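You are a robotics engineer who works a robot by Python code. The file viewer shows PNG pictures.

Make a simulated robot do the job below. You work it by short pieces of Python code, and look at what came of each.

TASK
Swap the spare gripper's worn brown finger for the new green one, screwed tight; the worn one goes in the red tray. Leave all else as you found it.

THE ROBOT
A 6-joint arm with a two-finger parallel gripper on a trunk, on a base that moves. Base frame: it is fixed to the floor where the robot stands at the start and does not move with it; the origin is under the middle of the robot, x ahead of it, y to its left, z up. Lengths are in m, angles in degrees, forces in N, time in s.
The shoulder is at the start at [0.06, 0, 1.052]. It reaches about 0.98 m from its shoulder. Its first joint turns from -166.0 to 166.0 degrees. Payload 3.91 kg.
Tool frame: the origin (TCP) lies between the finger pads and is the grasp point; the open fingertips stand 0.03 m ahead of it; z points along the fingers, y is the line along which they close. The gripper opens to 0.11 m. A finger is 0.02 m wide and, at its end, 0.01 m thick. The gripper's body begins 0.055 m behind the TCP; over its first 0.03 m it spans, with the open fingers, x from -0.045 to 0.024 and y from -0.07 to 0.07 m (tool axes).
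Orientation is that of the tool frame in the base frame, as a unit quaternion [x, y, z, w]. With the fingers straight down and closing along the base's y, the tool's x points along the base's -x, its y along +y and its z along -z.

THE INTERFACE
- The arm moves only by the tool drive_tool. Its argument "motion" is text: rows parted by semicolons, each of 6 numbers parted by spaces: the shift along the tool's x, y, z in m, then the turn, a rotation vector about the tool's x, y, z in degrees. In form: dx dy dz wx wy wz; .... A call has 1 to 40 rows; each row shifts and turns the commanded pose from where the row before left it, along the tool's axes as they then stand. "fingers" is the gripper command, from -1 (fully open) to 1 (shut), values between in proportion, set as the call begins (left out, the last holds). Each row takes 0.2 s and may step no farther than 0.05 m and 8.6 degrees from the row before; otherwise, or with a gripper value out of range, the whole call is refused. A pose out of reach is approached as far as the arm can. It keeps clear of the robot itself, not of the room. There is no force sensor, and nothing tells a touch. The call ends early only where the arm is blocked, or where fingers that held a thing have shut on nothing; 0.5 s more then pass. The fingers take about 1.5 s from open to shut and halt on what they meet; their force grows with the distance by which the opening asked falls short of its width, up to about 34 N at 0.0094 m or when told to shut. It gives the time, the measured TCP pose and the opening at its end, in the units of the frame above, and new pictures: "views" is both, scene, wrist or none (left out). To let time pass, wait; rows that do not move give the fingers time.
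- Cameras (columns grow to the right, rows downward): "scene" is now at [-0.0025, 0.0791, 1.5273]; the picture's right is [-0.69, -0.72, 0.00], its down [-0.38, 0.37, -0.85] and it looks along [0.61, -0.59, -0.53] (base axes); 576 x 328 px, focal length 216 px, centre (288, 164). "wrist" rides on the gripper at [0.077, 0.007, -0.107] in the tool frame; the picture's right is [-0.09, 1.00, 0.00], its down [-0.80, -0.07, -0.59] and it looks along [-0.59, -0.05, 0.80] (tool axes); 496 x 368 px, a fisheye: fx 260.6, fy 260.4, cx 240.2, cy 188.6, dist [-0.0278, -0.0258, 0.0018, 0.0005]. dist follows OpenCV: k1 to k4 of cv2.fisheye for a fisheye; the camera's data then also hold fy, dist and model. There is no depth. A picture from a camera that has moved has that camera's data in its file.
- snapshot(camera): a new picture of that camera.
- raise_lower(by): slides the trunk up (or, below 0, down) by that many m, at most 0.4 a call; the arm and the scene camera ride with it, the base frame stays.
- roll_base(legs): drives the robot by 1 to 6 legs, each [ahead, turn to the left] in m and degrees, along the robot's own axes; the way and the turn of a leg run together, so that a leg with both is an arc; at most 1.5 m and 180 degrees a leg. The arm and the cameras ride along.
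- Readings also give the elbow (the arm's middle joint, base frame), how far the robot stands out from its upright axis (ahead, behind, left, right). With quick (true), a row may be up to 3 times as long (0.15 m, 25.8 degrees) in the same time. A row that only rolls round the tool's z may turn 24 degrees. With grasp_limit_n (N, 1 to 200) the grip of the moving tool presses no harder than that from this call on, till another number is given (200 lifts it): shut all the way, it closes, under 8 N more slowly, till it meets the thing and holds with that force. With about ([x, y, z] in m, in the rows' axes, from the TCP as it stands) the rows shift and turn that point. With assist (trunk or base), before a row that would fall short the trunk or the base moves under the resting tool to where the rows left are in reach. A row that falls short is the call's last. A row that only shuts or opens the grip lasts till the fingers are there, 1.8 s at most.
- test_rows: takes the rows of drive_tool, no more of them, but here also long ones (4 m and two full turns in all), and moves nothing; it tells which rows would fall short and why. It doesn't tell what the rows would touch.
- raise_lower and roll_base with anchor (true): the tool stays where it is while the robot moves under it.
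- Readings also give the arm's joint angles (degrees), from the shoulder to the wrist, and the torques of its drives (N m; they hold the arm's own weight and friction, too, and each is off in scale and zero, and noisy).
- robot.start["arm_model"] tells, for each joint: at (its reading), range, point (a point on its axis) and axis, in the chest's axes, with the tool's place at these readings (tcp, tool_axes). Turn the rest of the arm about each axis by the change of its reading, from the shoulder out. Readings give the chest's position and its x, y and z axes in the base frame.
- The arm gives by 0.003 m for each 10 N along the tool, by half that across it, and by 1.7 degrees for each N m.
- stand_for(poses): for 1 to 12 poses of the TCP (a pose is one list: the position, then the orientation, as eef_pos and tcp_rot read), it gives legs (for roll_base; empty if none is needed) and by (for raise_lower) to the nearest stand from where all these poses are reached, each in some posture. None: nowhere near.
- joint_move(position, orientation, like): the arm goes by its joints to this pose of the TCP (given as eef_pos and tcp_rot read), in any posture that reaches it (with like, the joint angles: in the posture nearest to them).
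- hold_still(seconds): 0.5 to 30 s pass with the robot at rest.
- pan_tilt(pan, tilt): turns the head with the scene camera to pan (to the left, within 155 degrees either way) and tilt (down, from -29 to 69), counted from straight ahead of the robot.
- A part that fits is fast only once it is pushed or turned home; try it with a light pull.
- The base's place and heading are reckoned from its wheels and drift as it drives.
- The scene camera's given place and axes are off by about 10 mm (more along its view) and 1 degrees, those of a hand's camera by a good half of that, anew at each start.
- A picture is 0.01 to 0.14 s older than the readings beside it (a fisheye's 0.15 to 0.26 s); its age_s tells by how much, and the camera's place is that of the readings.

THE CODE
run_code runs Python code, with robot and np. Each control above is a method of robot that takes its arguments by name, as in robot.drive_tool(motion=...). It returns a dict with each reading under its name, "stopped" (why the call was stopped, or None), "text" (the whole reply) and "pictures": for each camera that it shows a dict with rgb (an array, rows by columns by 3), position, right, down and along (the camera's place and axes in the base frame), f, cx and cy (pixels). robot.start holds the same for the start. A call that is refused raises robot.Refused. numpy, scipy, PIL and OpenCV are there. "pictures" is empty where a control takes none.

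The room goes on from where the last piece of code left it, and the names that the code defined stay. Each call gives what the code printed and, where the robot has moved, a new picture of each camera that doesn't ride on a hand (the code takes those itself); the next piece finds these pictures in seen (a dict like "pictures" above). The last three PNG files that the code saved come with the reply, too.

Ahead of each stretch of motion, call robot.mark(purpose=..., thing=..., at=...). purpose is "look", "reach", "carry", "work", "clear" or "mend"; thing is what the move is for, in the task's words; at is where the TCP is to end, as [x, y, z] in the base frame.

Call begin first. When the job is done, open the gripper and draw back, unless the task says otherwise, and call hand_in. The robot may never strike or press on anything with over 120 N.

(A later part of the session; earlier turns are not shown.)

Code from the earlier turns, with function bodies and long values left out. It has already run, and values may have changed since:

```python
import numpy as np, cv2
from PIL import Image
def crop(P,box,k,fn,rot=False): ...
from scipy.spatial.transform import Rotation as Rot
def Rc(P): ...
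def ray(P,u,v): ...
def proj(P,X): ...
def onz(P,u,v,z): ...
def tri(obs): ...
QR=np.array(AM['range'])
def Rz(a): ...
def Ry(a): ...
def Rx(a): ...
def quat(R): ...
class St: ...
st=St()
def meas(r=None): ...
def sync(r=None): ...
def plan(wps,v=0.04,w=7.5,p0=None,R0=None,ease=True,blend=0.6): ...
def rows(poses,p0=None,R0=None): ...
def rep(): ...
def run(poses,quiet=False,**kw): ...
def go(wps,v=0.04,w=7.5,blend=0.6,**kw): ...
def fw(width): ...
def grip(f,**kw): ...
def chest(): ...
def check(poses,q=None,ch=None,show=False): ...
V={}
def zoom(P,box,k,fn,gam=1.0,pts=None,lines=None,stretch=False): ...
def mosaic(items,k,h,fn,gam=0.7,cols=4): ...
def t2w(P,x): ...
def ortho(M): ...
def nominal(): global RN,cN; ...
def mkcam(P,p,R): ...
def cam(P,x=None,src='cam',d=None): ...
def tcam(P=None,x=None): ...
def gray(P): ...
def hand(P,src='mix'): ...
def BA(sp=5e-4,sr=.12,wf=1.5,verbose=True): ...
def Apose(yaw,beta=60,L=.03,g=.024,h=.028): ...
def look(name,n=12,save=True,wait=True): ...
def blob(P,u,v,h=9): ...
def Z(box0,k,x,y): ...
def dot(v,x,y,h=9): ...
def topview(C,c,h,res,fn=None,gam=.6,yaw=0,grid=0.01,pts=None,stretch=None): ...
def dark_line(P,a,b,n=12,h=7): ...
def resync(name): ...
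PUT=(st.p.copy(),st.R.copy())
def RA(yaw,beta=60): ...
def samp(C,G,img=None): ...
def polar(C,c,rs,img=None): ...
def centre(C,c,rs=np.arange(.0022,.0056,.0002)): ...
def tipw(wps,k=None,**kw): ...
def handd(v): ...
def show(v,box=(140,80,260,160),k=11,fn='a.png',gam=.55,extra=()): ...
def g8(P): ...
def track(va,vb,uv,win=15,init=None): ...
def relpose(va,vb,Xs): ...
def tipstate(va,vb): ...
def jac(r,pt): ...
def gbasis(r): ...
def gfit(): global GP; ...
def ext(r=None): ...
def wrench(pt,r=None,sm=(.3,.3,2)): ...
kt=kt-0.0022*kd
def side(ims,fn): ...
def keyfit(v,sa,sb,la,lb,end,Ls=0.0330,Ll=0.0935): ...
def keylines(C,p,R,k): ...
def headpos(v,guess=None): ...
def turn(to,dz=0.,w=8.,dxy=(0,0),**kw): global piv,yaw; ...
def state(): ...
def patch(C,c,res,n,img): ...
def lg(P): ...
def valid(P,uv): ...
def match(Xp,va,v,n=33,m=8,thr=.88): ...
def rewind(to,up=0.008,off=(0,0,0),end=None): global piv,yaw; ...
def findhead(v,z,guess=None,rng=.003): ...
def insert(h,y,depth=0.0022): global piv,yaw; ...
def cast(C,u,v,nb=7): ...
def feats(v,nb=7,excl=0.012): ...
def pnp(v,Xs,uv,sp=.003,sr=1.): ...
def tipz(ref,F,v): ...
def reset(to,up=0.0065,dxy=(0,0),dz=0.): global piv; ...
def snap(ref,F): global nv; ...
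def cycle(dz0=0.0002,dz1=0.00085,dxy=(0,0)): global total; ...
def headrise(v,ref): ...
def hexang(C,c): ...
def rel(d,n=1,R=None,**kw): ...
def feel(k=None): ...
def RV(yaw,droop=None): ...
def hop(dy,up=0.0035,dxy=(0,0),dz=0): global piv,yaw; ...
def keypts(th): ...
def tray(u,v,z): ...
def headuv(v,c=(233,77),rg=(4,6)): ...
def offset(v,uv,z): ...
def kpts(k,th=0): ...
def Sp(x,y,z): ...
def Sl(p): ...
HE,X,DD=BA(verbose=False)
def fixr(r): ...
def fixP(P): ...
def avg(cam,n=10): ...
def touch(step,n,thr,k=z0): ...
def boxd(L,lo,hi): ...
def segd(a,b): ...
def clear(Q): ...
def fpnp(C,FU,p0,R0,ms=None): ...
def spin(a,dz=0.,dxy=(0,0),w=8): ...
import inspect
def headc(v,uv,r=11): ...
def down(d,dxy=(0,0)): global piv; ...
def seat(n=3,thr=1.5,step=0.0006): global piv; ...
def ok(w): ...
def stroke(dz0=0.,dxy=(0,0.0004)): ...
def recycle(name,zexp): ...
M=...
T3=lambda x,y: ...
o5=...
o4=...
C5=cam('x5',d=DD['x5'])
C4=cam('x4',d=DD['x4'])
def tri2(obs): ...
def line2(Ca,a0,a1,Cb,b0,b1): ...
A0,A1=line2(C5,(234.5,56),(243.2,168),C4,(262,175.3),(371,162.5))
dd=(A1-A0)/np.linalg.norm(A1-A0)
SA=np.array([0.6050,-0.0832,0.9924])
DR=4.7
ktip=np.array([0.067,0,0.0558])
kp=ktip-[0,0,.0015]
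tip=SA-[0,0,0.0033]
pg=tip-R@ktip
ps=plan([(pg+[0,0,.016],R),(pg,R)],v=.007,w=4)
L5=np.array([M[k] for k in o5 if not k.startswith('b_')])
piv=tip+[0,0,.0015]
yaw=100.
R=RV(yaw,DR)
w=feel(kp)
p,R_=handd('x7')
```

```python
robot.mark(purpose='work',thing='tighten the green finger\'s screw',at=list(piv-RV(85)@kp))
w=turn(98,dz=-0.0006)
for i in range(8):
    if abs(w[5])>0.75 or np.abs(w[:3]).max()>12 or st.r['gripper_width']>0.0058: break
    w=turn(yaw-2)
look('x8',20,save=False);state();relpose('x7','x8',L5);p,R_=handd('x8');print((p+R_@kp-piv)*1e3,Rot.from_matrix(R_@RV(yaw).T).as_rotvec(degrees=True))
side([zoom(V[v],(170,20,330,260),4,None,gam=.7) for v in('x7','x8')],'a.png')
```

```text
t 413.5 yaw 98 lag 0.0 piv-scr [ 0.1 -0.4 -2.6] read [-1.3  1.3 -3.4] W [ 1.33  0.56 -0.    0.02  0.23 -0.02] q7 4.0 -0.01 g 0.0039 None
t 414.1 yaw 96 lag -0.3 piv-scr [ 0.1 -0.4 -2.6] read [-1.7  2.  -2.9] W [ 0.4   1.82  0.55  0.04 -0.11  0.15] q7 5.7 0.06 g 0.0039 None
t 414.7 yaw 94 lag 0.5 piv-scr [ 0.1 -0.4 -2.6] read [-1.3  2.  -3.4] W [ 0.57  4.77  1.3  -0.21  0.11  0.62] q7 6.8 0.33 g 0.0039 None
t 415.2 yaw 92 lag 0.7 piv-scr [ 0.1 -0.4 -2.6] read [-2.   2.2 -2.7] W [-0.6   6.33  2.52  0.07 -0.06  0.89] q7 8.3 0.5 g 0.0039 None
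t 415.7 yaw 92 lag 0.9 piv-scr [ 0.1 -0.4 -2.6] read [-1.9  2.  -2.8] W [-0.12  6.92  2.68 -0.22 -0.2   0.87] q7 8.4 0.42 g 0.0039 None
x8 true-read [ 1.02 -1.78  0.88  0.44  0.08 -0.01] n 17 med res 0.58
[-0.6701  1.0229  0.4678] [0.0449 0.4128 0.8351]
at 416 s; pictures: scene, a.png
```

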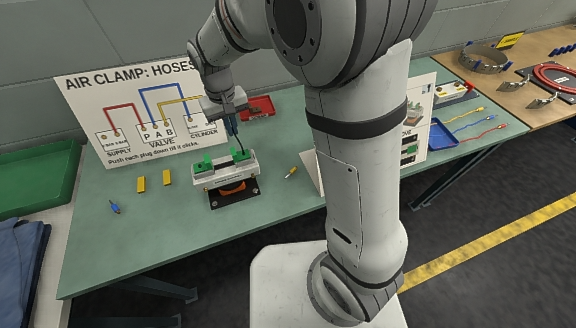

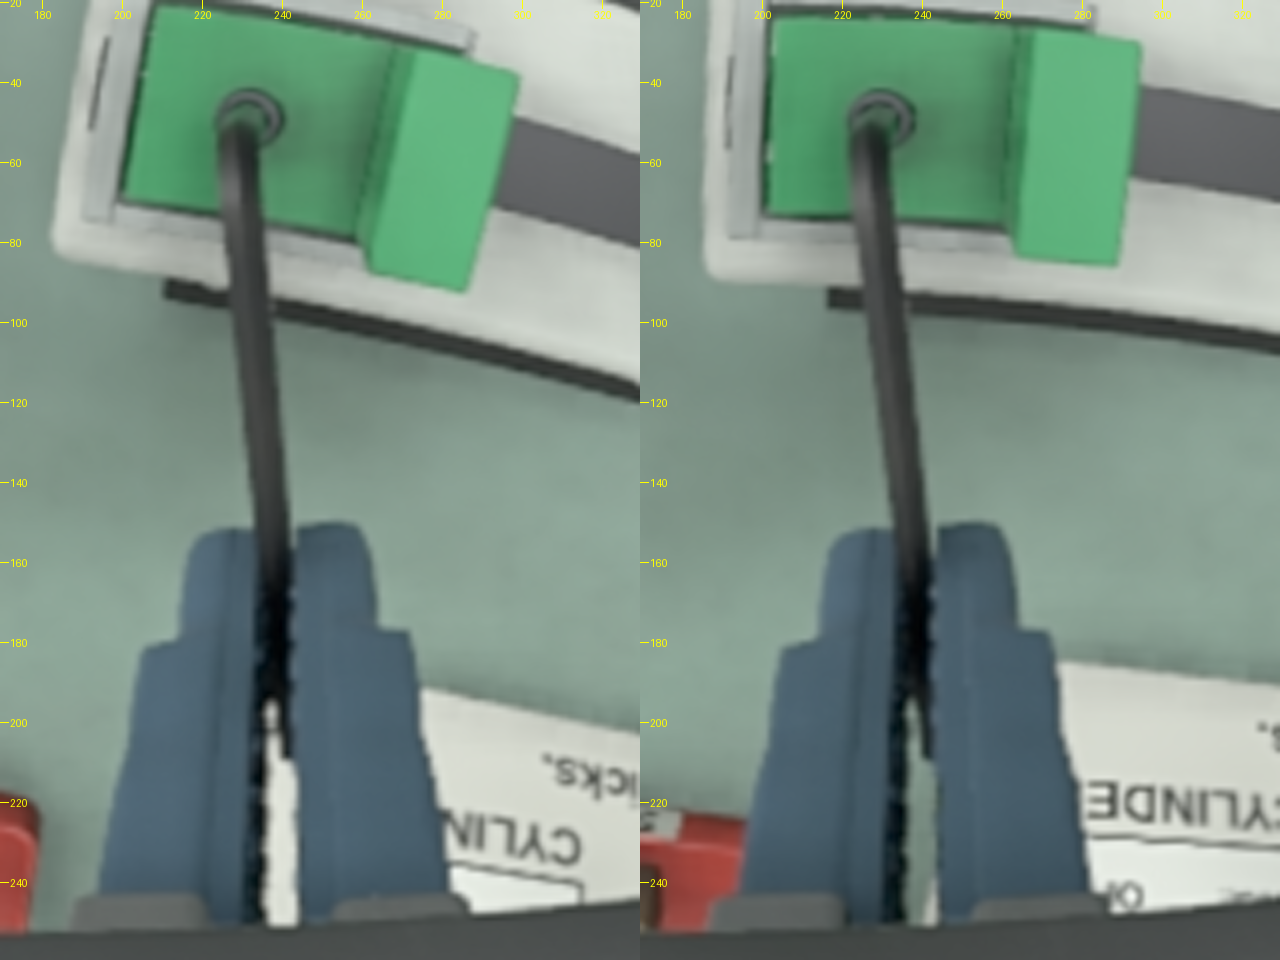

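```python
for i in range(4):
    w=turn(yaw-2)
    if abs(w[5])>1.4 or np.abs(w[:3]).max()>17 or st.r['gripper_width']>0.0055: break
look('x9',20,save=False);state();relpose('x8','x9',L5);p,R_=handd('x9');print((p+R_@kp-piv)*1e3,Rot.from_matrix(R_@RV(yaw).T).as_rotvec(degrees=True))
def keyline(v,vs=(70,140)):
    g=V[v]['f32'].mean(2);o=[]
    for r in range(vs[0],vs[1],5):
        row=g[r-1:r+2,215:250].mean(0);i=row.argmin();lo=row.min()
        def edge(s):
            bg=row[np.clip(i+s*10,0,34)];th=(bg+np.median(row[max(i-2,0):i+3]))/2+3;j=i
            while 0<j<34 and row[j]<th: j+=s
            return j-s*(row[j]-th)/(row[j]-row[j-s])
        o.append((215+(edge(1)+edge(-1))/2,r))
    return np.array(o)
for v in('x7','x8','x9'):
    o=keyline(v,(108,148));C=cam(v,d=DD[v]);P=np.array([onz(C,*a,1.022) for a in o]);m=P.mean(0)-SA;print(v,'direction from screw %.2f'%np.degrees(np.arctan2(m[1],m[0])),'own %.2f'%np.degrees(np.arctan(np.polyfit(P[:,0],P[:,1],1)[0])))
side([zoom(V[v],(170,20,330,260),4,None,gam=.7) for v in('x8','x9')],'a.png')
```

```text
t 416.1 yaw 90 lag 1.1 piv-scr [ 0.1 -0.4 -2.6] read [-2.1  1.8 -4.2] W [-0.32  5.95  2.53  0.08 -0.16  1.01] q7 9.6 0.65 g 0.0039 None
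t 416.6 yaw 88 lag 1.1 piv-scr [ 0.1 -0.4 -2.6] read [-1.8  3.1 -2.8] W [-0.03  6.11  3.3   0.05  0.01  1.03] q7 11.5 0.66 g 0.0039 None
t 417.1 yaw 86 lag 1.2 piv-scr [ 0.1 -0.4 -2.6] read [-2.3  3.2 -4.3] W [-0.01  7.06  2.33 -0.18  0.02  1.04] q7 13.4 0.59 g 0.0039 None
t 417.6 yaw 84 lag 0.9 piv-scr [ 0.1 -0.4 -2.6] read [-1.2  2.7 -3.6] W [ 0.51  7.51  3.3  -0.12 -0.06  1.05] q7 14.9 0.58 g 0.0039 None
t 418.1 yaw 84 lag 0.9 piv-scr [ 0.1 -0.4 -2.6] read [-1.2  2.4 -3.6] W [ 0.31  7.07  3.49 -0.11 -0.15  0.98] q7 15.0 0.54 g 0.0039 None
x9 true-read [ 0.51 -1.15  1.14  0.38 -0.11  0.17] n 17 med res 0.45
[-0.4592  1.8998 -0.088 ] [0.2201 0.0491 1.157 ]
x7 direction from screw 9.07 own 9.89
x8 direction from screw 3.44 own 3.66
x9 direction from screw -3.30 own -3.76
at 418 s; pictures: scene, a.png
```

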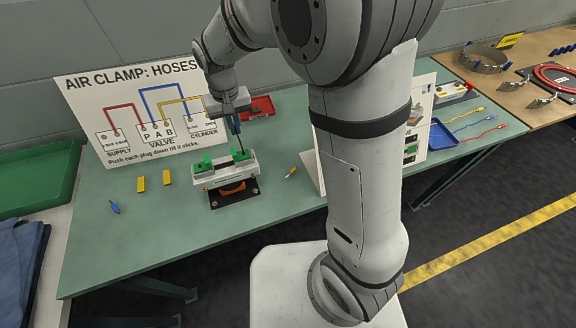

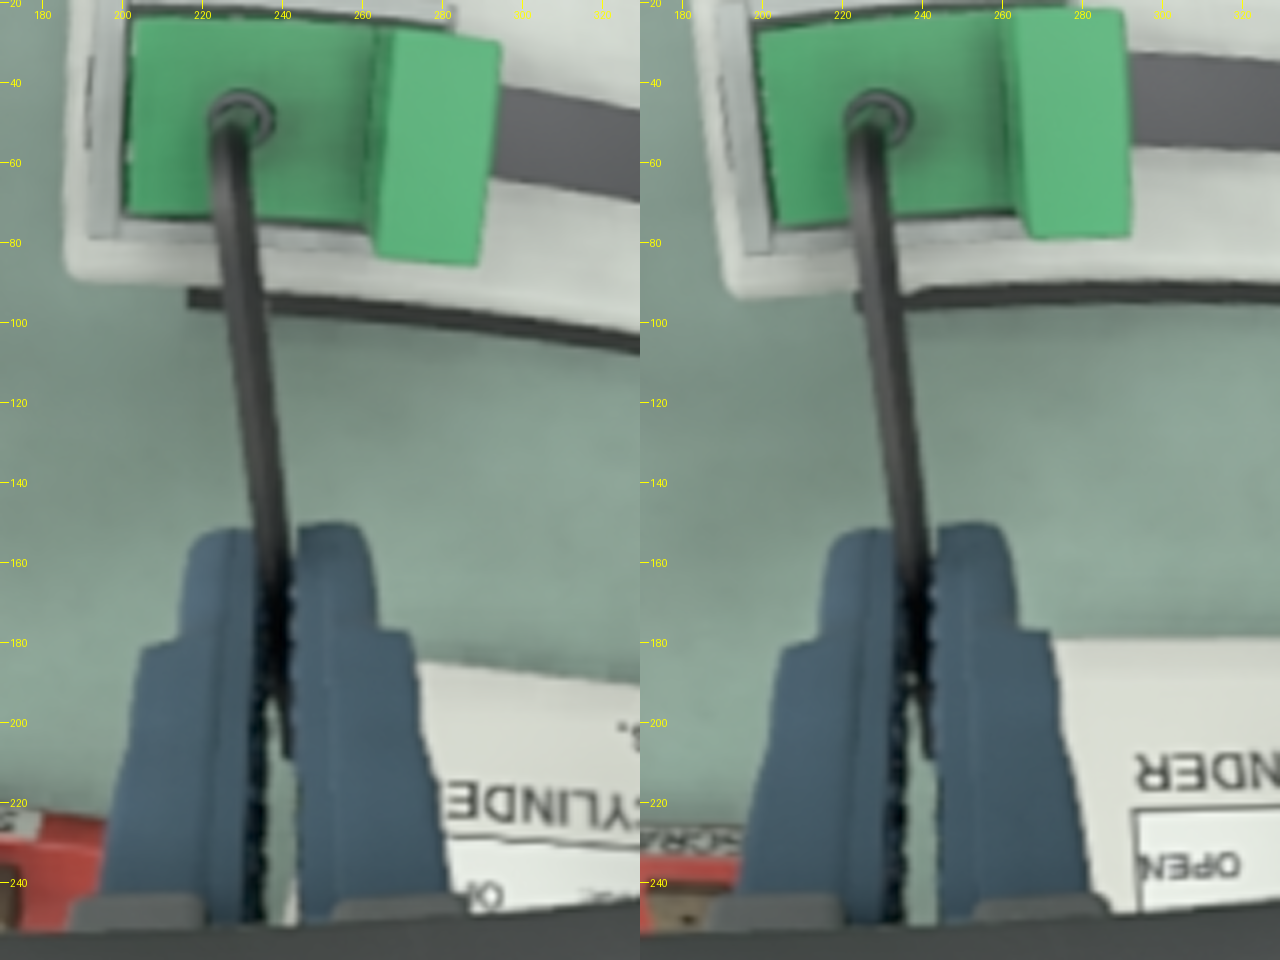

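```python
TQ=[]
for i in range(7):
    w=turn(yaw-3);TQ.append((yaw,w[5]))
    if abs(w[5])>1.45 or w[5]<0.75 or np.abs(w[:3]).max()>17 or st.r['gripper_width']>0.0055: break
look('x10',20,save=False);state();relpose('x9','x10',L5);p,R_=handd('x10');print((p+R_@kp-piv)*1e3,Rot.from_matrix(R_@RV(yaw).T).as_rotvec(degrees=True))
side([zoom(V[v],(170,10,330,250),4,None,gam=.7) for v in('x9','x10')],'a.png')
side([zoom(V[v],(215,35,245,65),16,None,gam=.7) for v in('x7','x8','x9','x10')],'b.png')
```

```text
t 418.9 yaw 81 lag 1.1 piv-scr [ 0.1 -0.4 -2.6] read [-1.   3.  -3.9] W [ 0.51  7.94  2.78  0.03 -0.16  1.06] q7 17.3 0.57 g 0.0039 None
t 419.4 yaw 78 lag 1.2 piv-scr [ 0.1 -0.4 -2.6] read [-1.   2.7 -4.6] W [2.58 7.1  2.86 0.15 0.04 1.09] q7 20.1 0.64 g 0.0039 None
t 419.9 yaw 75 lag 1.4 piv-scr [ 0.1 -0.4 -2.6] read [-1.3  2.9 -2.9] W [ 2.44  7.55  1.87 -0.1  -0.07  1.15] q7 22.8 0.65 g 0.004 None
t 420.6 yaw 72 lag 1.3 piv-scr [ 0.1 -0.4 -2.6] read [-1.4  2.9 -4.1] W [ 1.25  7.19  2.17  0.03 -0.05  1.14] q7 25.5 0.69 g 0.004 None
t 421.0 yaw 69 lag 1.4 piv-scr [ 0.1 -0.4 -2.6] read [-1.   2.8 -1.8] W [ 2.42  8.82  0.9  -0.08  0.09  1.24] q7 28.2 0.66 g 0.004 None
t 421.7 yaw 66 lag 1.2 piv-scr [ 0.1 -0.4 -2.6] read [-0.8  2.5 -4. ] W [ 2.08 10.44  3.09 -0.24  0.06  1.31] q7 30.3 0.64 g 0.004 None
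t 422.3 yaw 63 lag 1.4 piv-scr [ 0.1 -0.4 -2.6] read [-1.   2.5 -3.3] W [ 0.63  9.95  2.22 -0.08 -0.14  1.28] q7 32.9 0.69 g 0.004 None
t 422.8 yaw 63 lag 1.2 piv-scr [ 0.1 -0.4 -2.6] read [-1.1  2.4 -3.3] W [ 0.9   9.69  2.15 -0.21 -0.09  1.25] q7 33.1 0.66 g 0.004 None
x10 true-read [ 1.29  0.64 -0.92  0.3  -0.02  0.47] n 17 med res 1.15
[ 0.3107  3.4365 -1.4611] [0.1849 0.0427 1.6868]
at 423 s; pictures: scene, a.png, b.png
```

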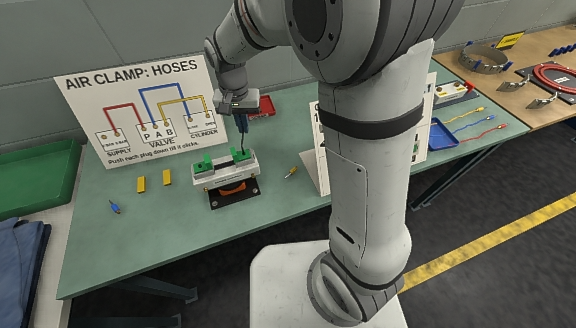

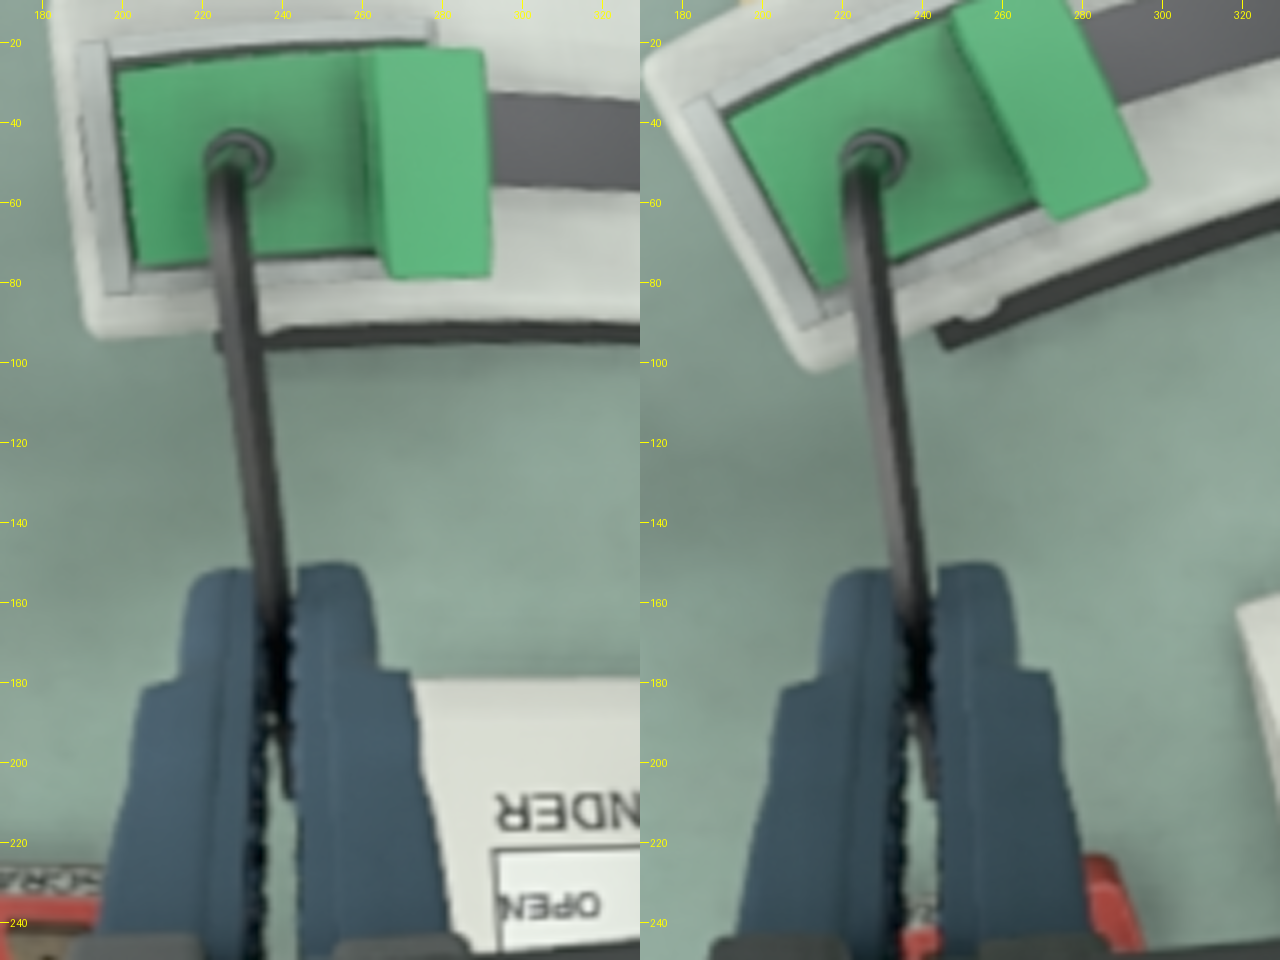

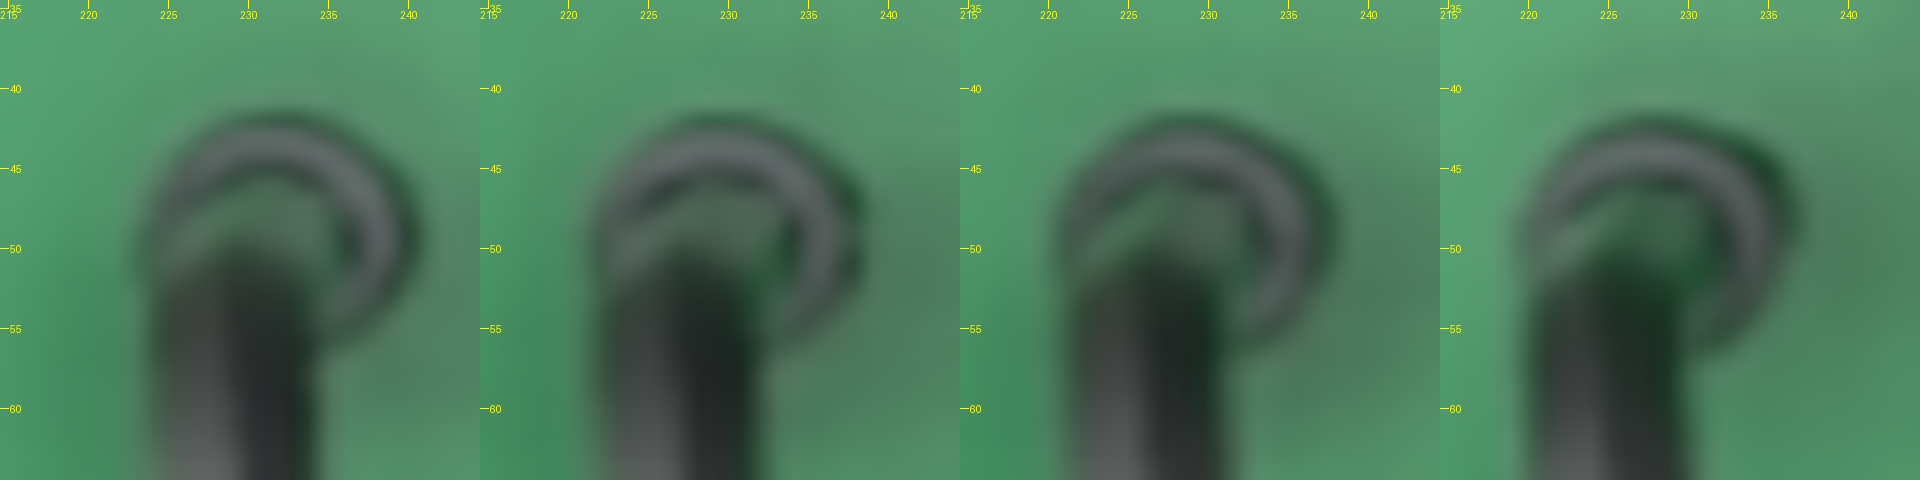

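```python
for v in('v1','v2','v3'):
    r=V[v]['r'];print(v,wrench(SA,r))
P0=piv.copy();lead=0.
def tang(y): a=np.radians(y-180);return np.array([np.cos(a),np.sin(a),0])
def tpose(y,l): R=RV(y);return P0+l*tang(y)-R@kp,R
Q=check([tpose(y,.004) for y in np.arange(63,-70,-6)]);clear(Q)
def tstep(dy,dl,n=2):
    global yaw,lead
    run([tpose(yaw+dy*(i+1)/n,lead+dl*(i+1)/n) for i in range(n)],quiet=True);yaw+=dy;lead+=dl
    w=wrench(SA);p,R=meas()
    print('t %.1f yaw %.0f lead %.1f lag %.1f Ft %.1f'%(st.r['clock'],yaw,lead*1e3,np.degrees(Rot.from_matrix(R@st.R.T).as_rotvec()[2]),-w[:3]@tang(yaw)),w,st.r['joint torques'][6],st.r['gripper_width'],st.r['stopped']);TQ.append((yaw,w[5]));return w
for i in range(5):
    w=tstep(-6,0.0004+(0.0005 if i<3 else 0))
    if abs(w[5]-(1.29+0.011*(63-yaw)))>.3 or st.r['gripper_width']>0.0047 or st.r['stopped']: break
look('x11',20,save=False)
side([zoom(V[v],(170,10,330,250),4,None,gam=.7) for v in('x10','x11')]+[zoom(V['x11'],(215,35,245,65),16,None,gam=.7)],'a.png')
```

```text
v1 [ 0.19  0.52 -0.33 -0.11  0.09  0.03]
v2 [-1.19 -0.27  1.17 -0.01 -0.05 -0.01]
v3 [ 0.04 -1.86  1.96  0.03 -0.16  0.04]
ik err 0.0000 margin [132.  83.  99.  17. 164.  60.   3.] last [-32.  -1.   0. 130.   0.  51. 169.] maxstep 7.1
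clear fingers/body/cam/wrist/forearm/upper [0.1   0.058 0.148 0.09  0.14  0.244] [ 6  6 17 11 11  0]
t 423.5 yaw 57 lead 0.9 lag 1.1 Ft 9.8 [3.25 9.56 1.78 0.05 0.   1.3 ] 0.7 0.0041 None
t 424.2 yaw 51 lead 1.8 lag 1.3 Ft 11.8 [ 5.39 10.87  1.88 -0.11 -0.13  1.37] 0.63 0.004 None
t 425.0 yaw 45 lead 2.7 lag 1.1 Ft 11.4 [ 7.27  8.86  1.84  0.02 -0.07  1.35] 0.65 0.004 None
t 425.7 yaw 39 lead 3.1 lag 1.5 Ft 14.6 [ 8.59 12.64 -0.07 -0.29  0.11  1.63] 0.69 0.004 None
t 426.5 yaw 33 lead 3.5 lag 1.3 Ft 15.9 [12.19 10.34  2.04 -0.22  0.25  1.58] 0.58 0.004 None
at 427 s; pictures: scene, a.png
```

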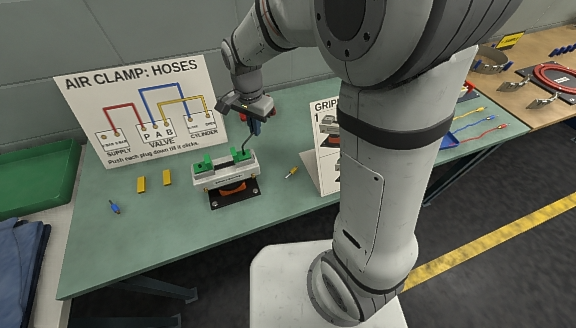

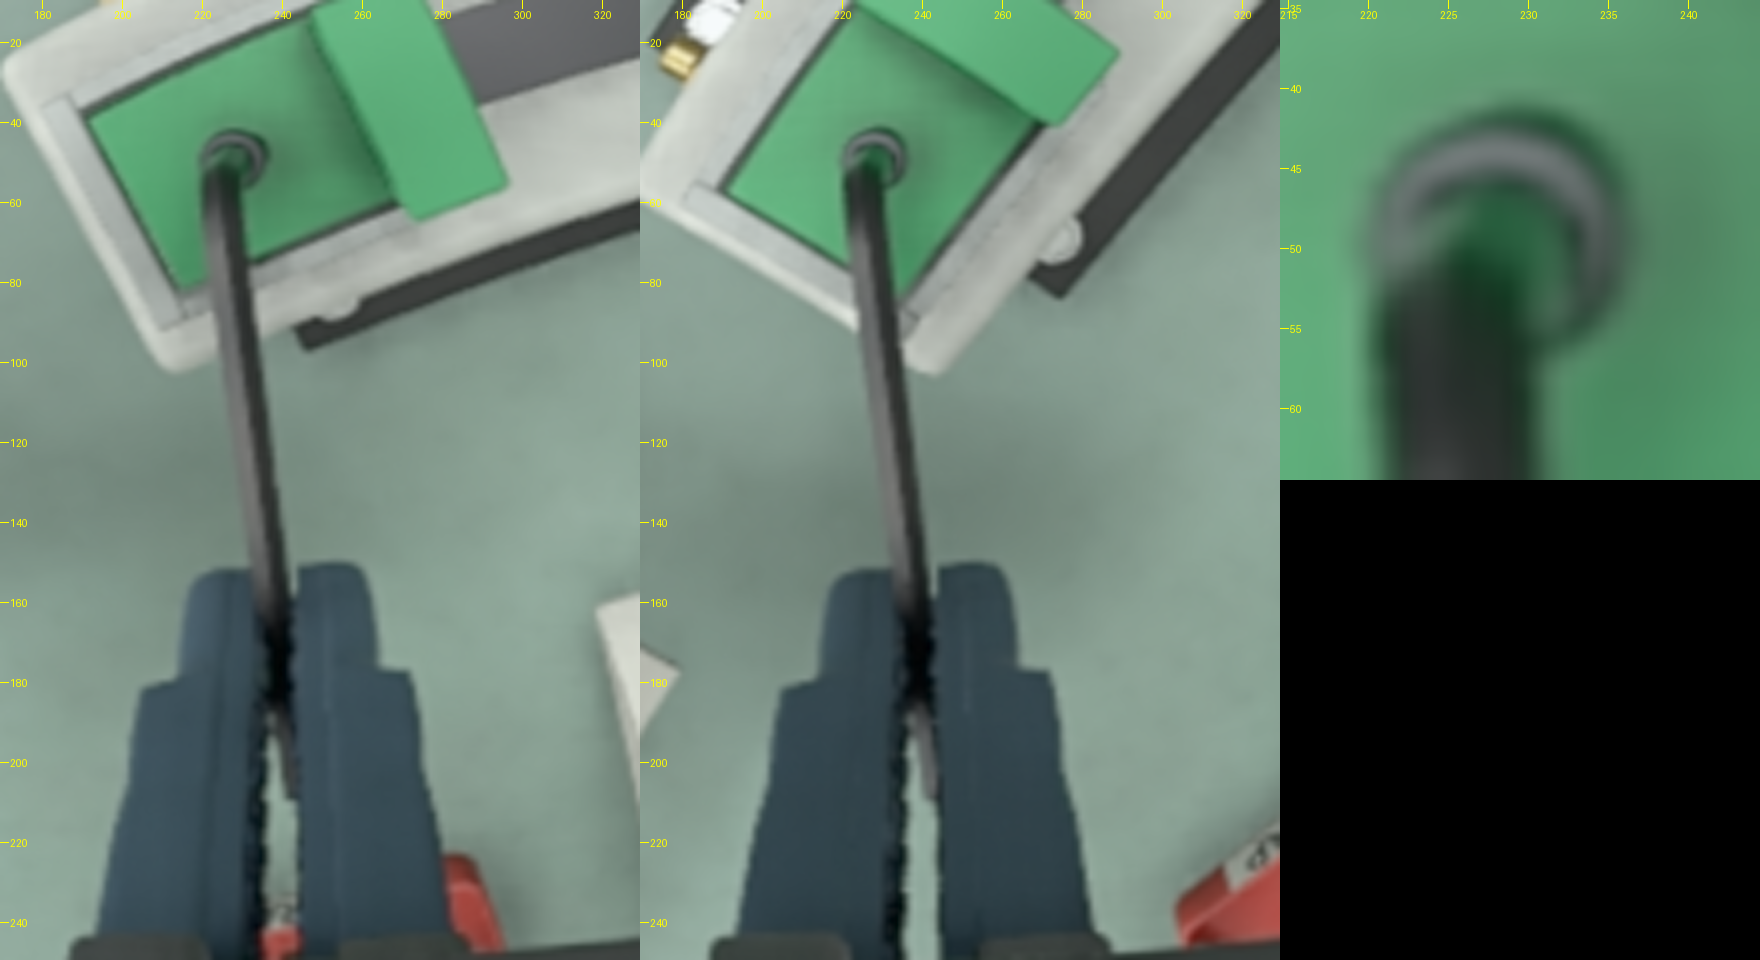

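```python
print([k for k,P in V.items() if P['rgb'].shape[1]!=496]);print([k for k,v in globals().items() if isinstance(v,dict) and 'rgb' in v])
P=robot.start['pictures']['scene'];Image.fromarray(P['rgb']).resize((1728,984),Image.BICUBIC).save('a.png')
Image.fromarray(V['w0']['rgb']).resize((1488,1104),Image.BICUBIC).save('b.png')
```

```text
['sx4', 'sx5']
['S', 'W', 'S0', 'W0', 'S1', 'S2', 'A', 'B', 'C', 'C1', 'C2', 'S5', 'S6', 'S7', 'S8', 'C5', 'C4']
at 427 s; pictures: a.png, b.png
```

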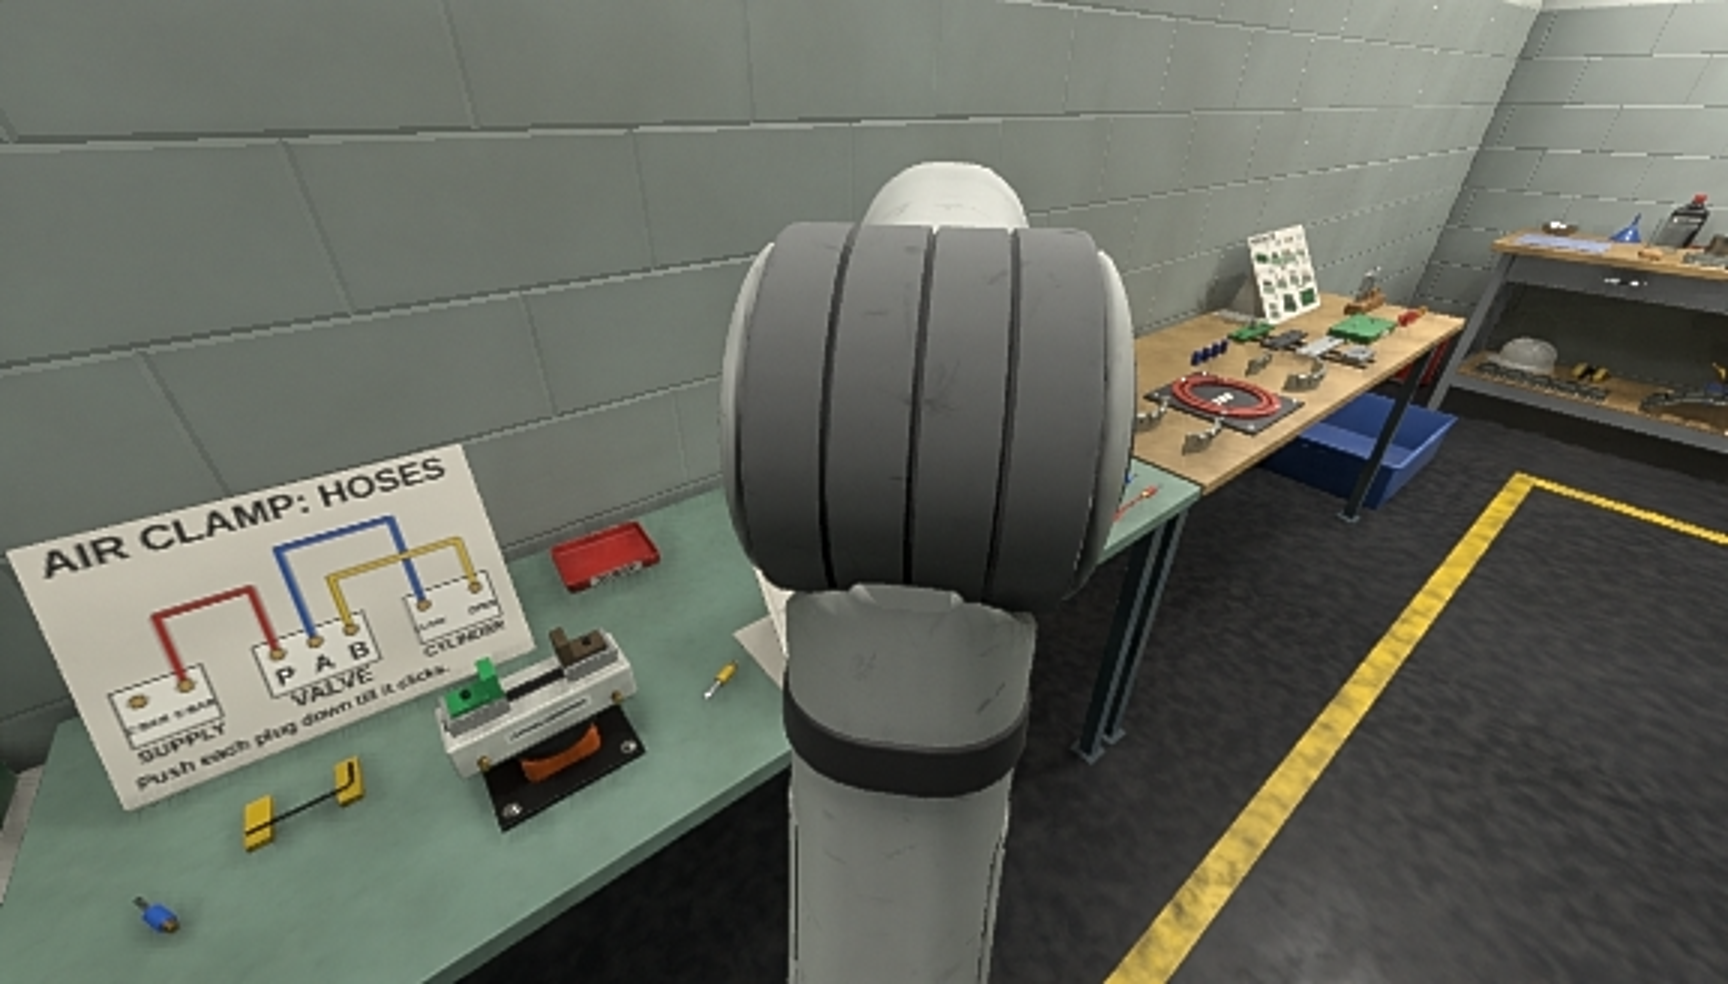

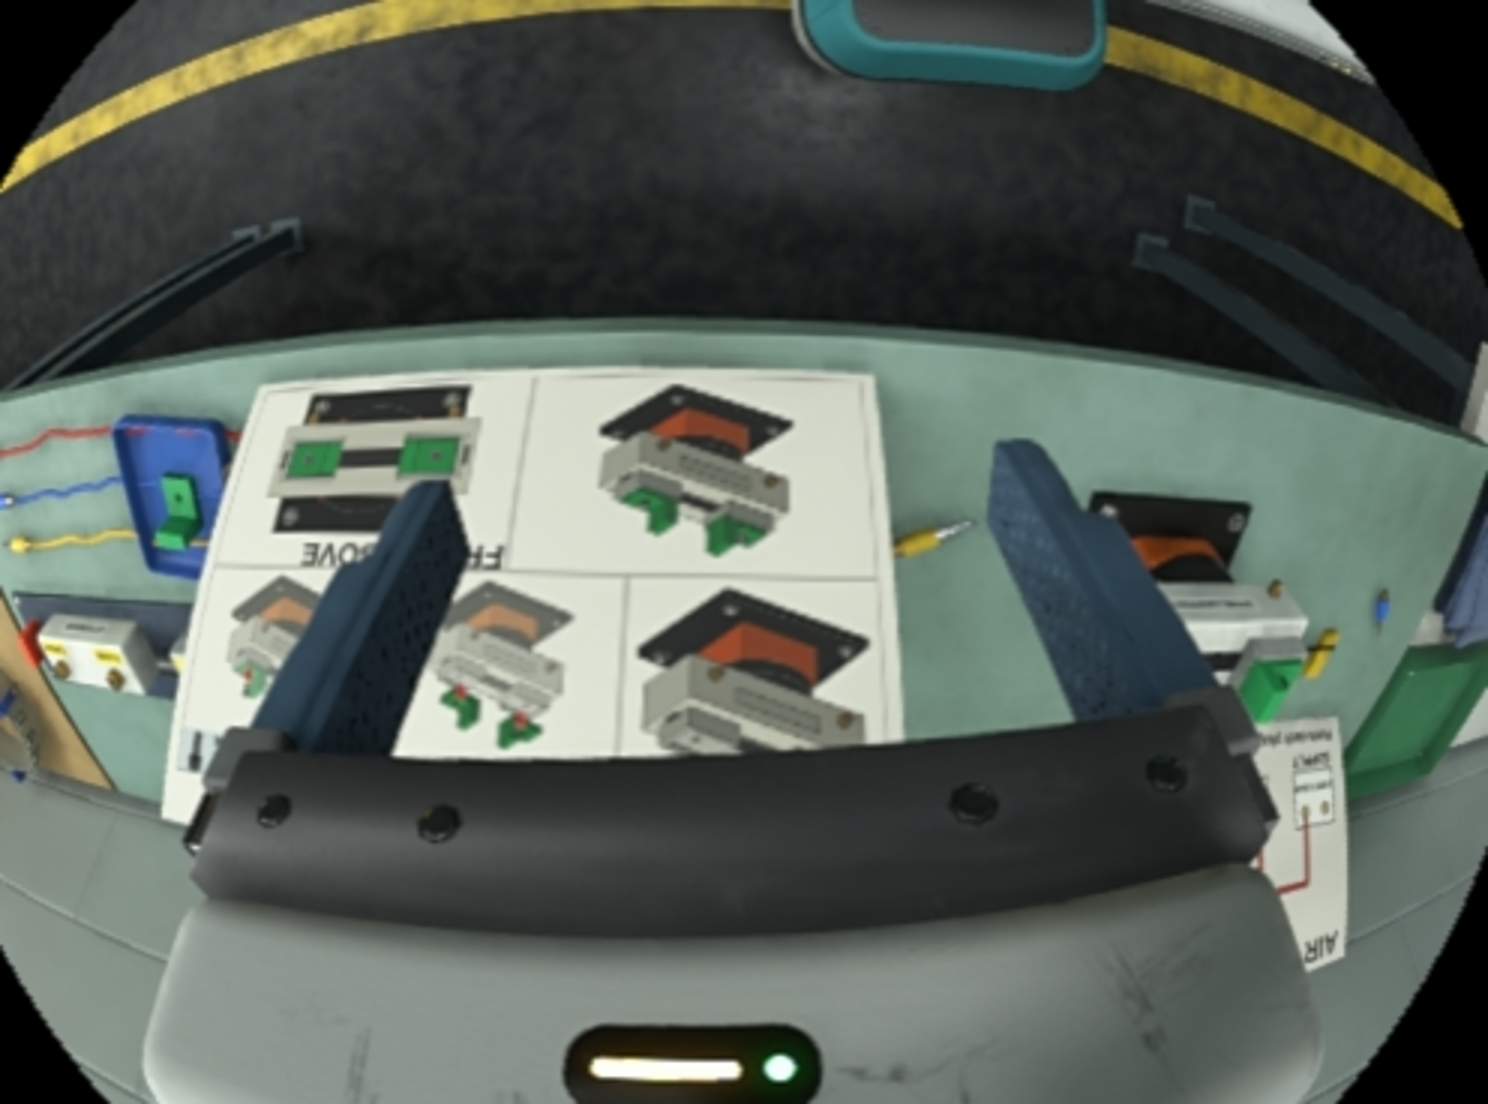

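```python
robot.mark(purpose='work',thing='tighten the green finger\'s screw',at=list(tpose(-15,.006)[0]))
for i in range(8):
    tq7=st.r['joint torques'][6]
    w=tstep(-6,0.00035+np.clip((tq7-0.55)*.002,-.0004,.0004))
    if abs(w[5]-(1.29+0.011*(63-yaw)))>.3 or st.r['gripper_width']>0.0047 or st.r['stopped']: break
look('x12',20,save=False);print(wrench(SA))
side([zoom(V[v],(170,10,330,250),4,None,gam=.7) for v in('x11','x12')]+[zoom(V['x12'],(215,35,245,65),16,None,gam=.7)],'a.png')
```

```text
t 427.8 yaw 27 lead 4.0 lag 1.2 Ft 12.4 [ 9.99  7.71  0.68 -0.09  0.06  1.48] 0.7 0.0041 None
t 428.6 yaw 21 lead 4.6 lag 1.2 Ft 14.7 [13.36  6.09 -0.4   0.18  0.17  1.74] 0.83 0.0042 None
t 429.4 yaw 15 lead 5.3 lag 1.4 Ft 15.3 [14.98  3.19  0.18  0.2   0.1   1.68] 0.73 0.0042 None
t 430.1 yaw 9 lead 6.1 lag 1.1 Ft 18.8 [18.46  3.41 -1.09 -0.11  0.25  1.87] 0.67 0.0041 None
t 430.9 yaw 3 lead 6.6 lag 1.3 Ft 18.7 [18.7   1.03 -1.38  0.2   0.22  1.88] 0.71 0.0041 None
t 431.7 yaw -3 lead 7.3 lag 1.1 Ft 19.3 [19.35  0.74 -0.91 -0.11  0.05  1.92] 0.69 0.0041 None
t 432.7 yaw -9 lead 7.9 lag 1.3 Ft 20.0 [19.97 -1.63 -0.81 -0.09  0.19  1.96] 0.68 0.0041 None
t 433.4 yaw -15 lead 8.6 lag 1.5 Ft 23.1 [21.88 -7.71 -1.03  0.33  0.27  2.19] 0.71 0.0041 None
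[21.91 -7.13 -1.85  0.17  0.23  2.05]
at 434 s; pictures: scene, a.png
```

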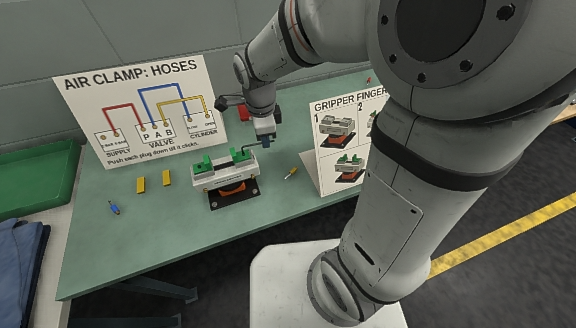

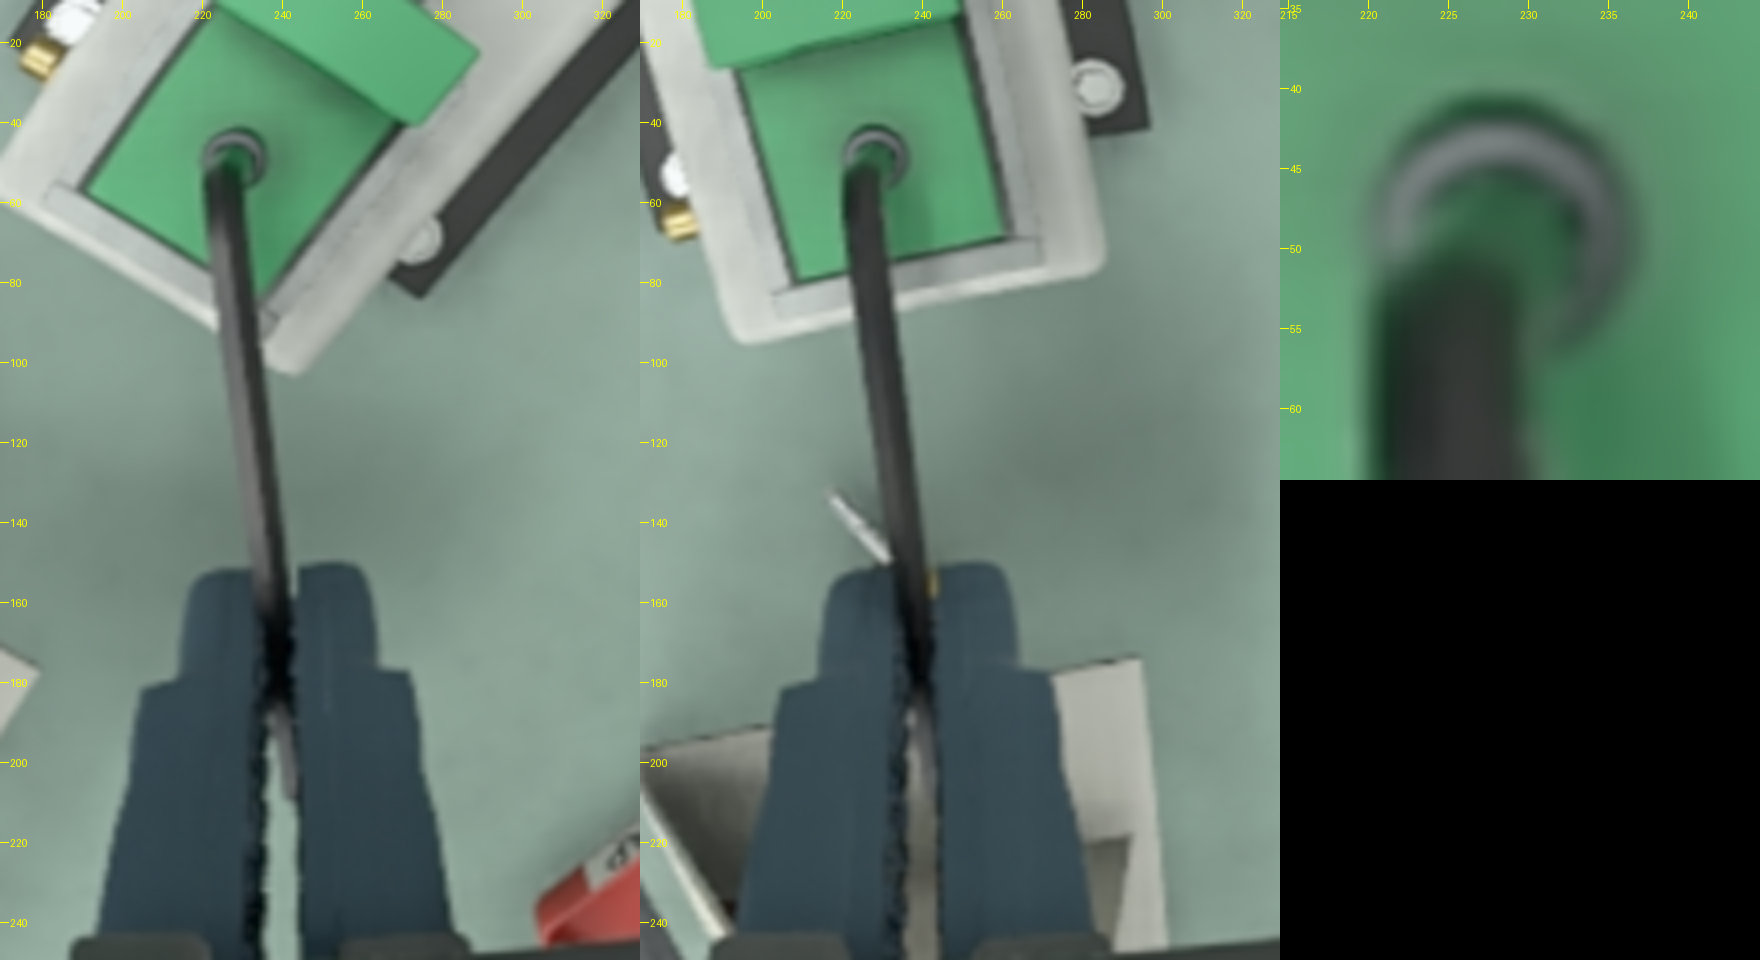

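```python
print(kt,QR,chest(),PUT)
ch=chest()
for y in(-8,-20,-30,-40,-50,-68):
  for dz in(0,-.12,.12):
    k=np.array([0.0322,0,0.0255]);g=SA+[0,0,.0297]+0.032*np.array([np.cos(np.radians(y-90)),np.sin(np.radians(y-90)),0])
    ps=[(g-RA(y,b)@k,RA(y,b)) for b in np.arange(0,61,6)]
    print(y,dz,end=' ');Q=check(ps,ch=(ch[0]+[0,0,dz],ch[1]))
```

```text
[ 0.0322 -0.0286  0.0408] [[-164.  164.]
 [ -84.  118.]
 [   0.    0.]
 [   2.  147.]
 [-164.  164.]
 [-115.  115.]
 [-172.  172.]] (array([ 0.1491, -0.1473,  1.0526]), array([[ 0.9325,  0.3611,  0.0029],
       [-0.3611,  0.9325, -0.0008],
       [-0.003 , -0.0003,  1.    ]])) (array([0.709 , 0.1989, 0.8833]), array([[-0.106 , -0.8623,  0.4951],
       [-0.9944,  0.0928, -0.0512],
       [-0.0018, -0.4978, -0.8673]]))
-8 0 ik err 0.0000 margin [128.  75.  99. -12.  17.  62. -82.] last [ -36.   -5.    0.  159. -147.   37.  254.] maxstep 42.8
-8 -0.12 ik err 0.0000 margin [128.  60.  99.  -1.  68.  43. -26.] last [-36. -24.   0. 148. -96.  20. 198.] maxstep 28.3
-8 0.12 ik err 0.0000 margin [ 128.   90.   99.  -14.    5.   47. -102.] last [ -36.   28.    0.  161. -159.   68.  274.] maxstep 62.8
-20 0 ik err 0.0000 margin [117.  76.  99. -10.  47.  63. -71.] last [ -47.   -3.    0.  157. -117.   45.  243.] maxstep 21.9
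-20 -0.12 ik err 0.0000 margin [116.  62.  99.   0.  80.  43. -28.] last [-48. -22.   0. 147. -84.  39. 200.] maxstep 14.5
-20 0.12 ik err 0.0000 margin [ 117.   90.   99.  -12.   28.   50. -103.] last [ -47.   28.    0.  159. -136.   65.  275.] maxstep 40.0
-30 0 ik err 0.0000 margin [109.  77.  99.  -7.  65.  63. -68.] last [-55.  -0.   0. 154. -99.  52. 240.] maxstep 15.9
-30 -0.12 ik err 0.0000 margin [109.  65.  99.   3.  87.  44. -33.] last [-55. -18.   0. 144. -77.  53. 205.] maxstep 10.7
-30 0.12 ik err 0.0000 margin [ 109.   90.   99.   -9.   46.   53. -102.] last [ -55.   28.    0.  156. -118.   62.  274.] maxstep 28.9
-40 0 ik err 0.0000 margin [104.  79.  99.  -2.  79.  56. -66.] last [-60.   3.   0. 149. -85.  59. 238.] maxstep 12.7
-40 -0.12 ik err 0.0000 margin [104.  68.  99.   7.  93.  44. -38.] last [-60. -13.   0. 140. -71.  64. 210.] maxstep 8.8
-40 0.12 ik err 0.0000 margin [104.  90.  99.  -4.  63.  55. -97.] last [ -60.   28.    0.  151. -101.   60.  269.] maxstep 21.8
-50 0 ik err 0.0000 margin [101.  80.  99.   3.  91.  50. -66.] last [-63.   7.   0. 144. -73.  65. 238.] maxstep 10.7
-50 -0.12 ik err 0.0000 margin [101.  72.  99.  11.  99.  42. -42.] last [-63.  -8.   0. 136. -65.  73. 214.] maxstep 7.5
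-50 0.12 ik err 0.0000 margin [101.  89.  99.   1.  78.  55. -92.] last [-63.  29.   0. 146. -86.  60. 264.] maxstep 18.2
-68 0 ik err 0.0000 margin [100.  83.  99.  13. 107.  40. -67.] last [-64.  14.   0. 134. -57.  75. 239.] maxstep 9.0
-68 -0.12 ik err 0.0000 margin [100.  75.  99.  21. 110.  28. -50.] last [-64.   1.   0. 126. -54.  87. 222.] maxstep 6.4
-68 0.12 ik err 0.0000 margin [100.  86.  99.   9. 101.  50. -85.] last [-64.  32.   0. 135. -63.  65. 257.] maxstep 14.6
at 434 s; pictures: none, as the robot has not moved
```

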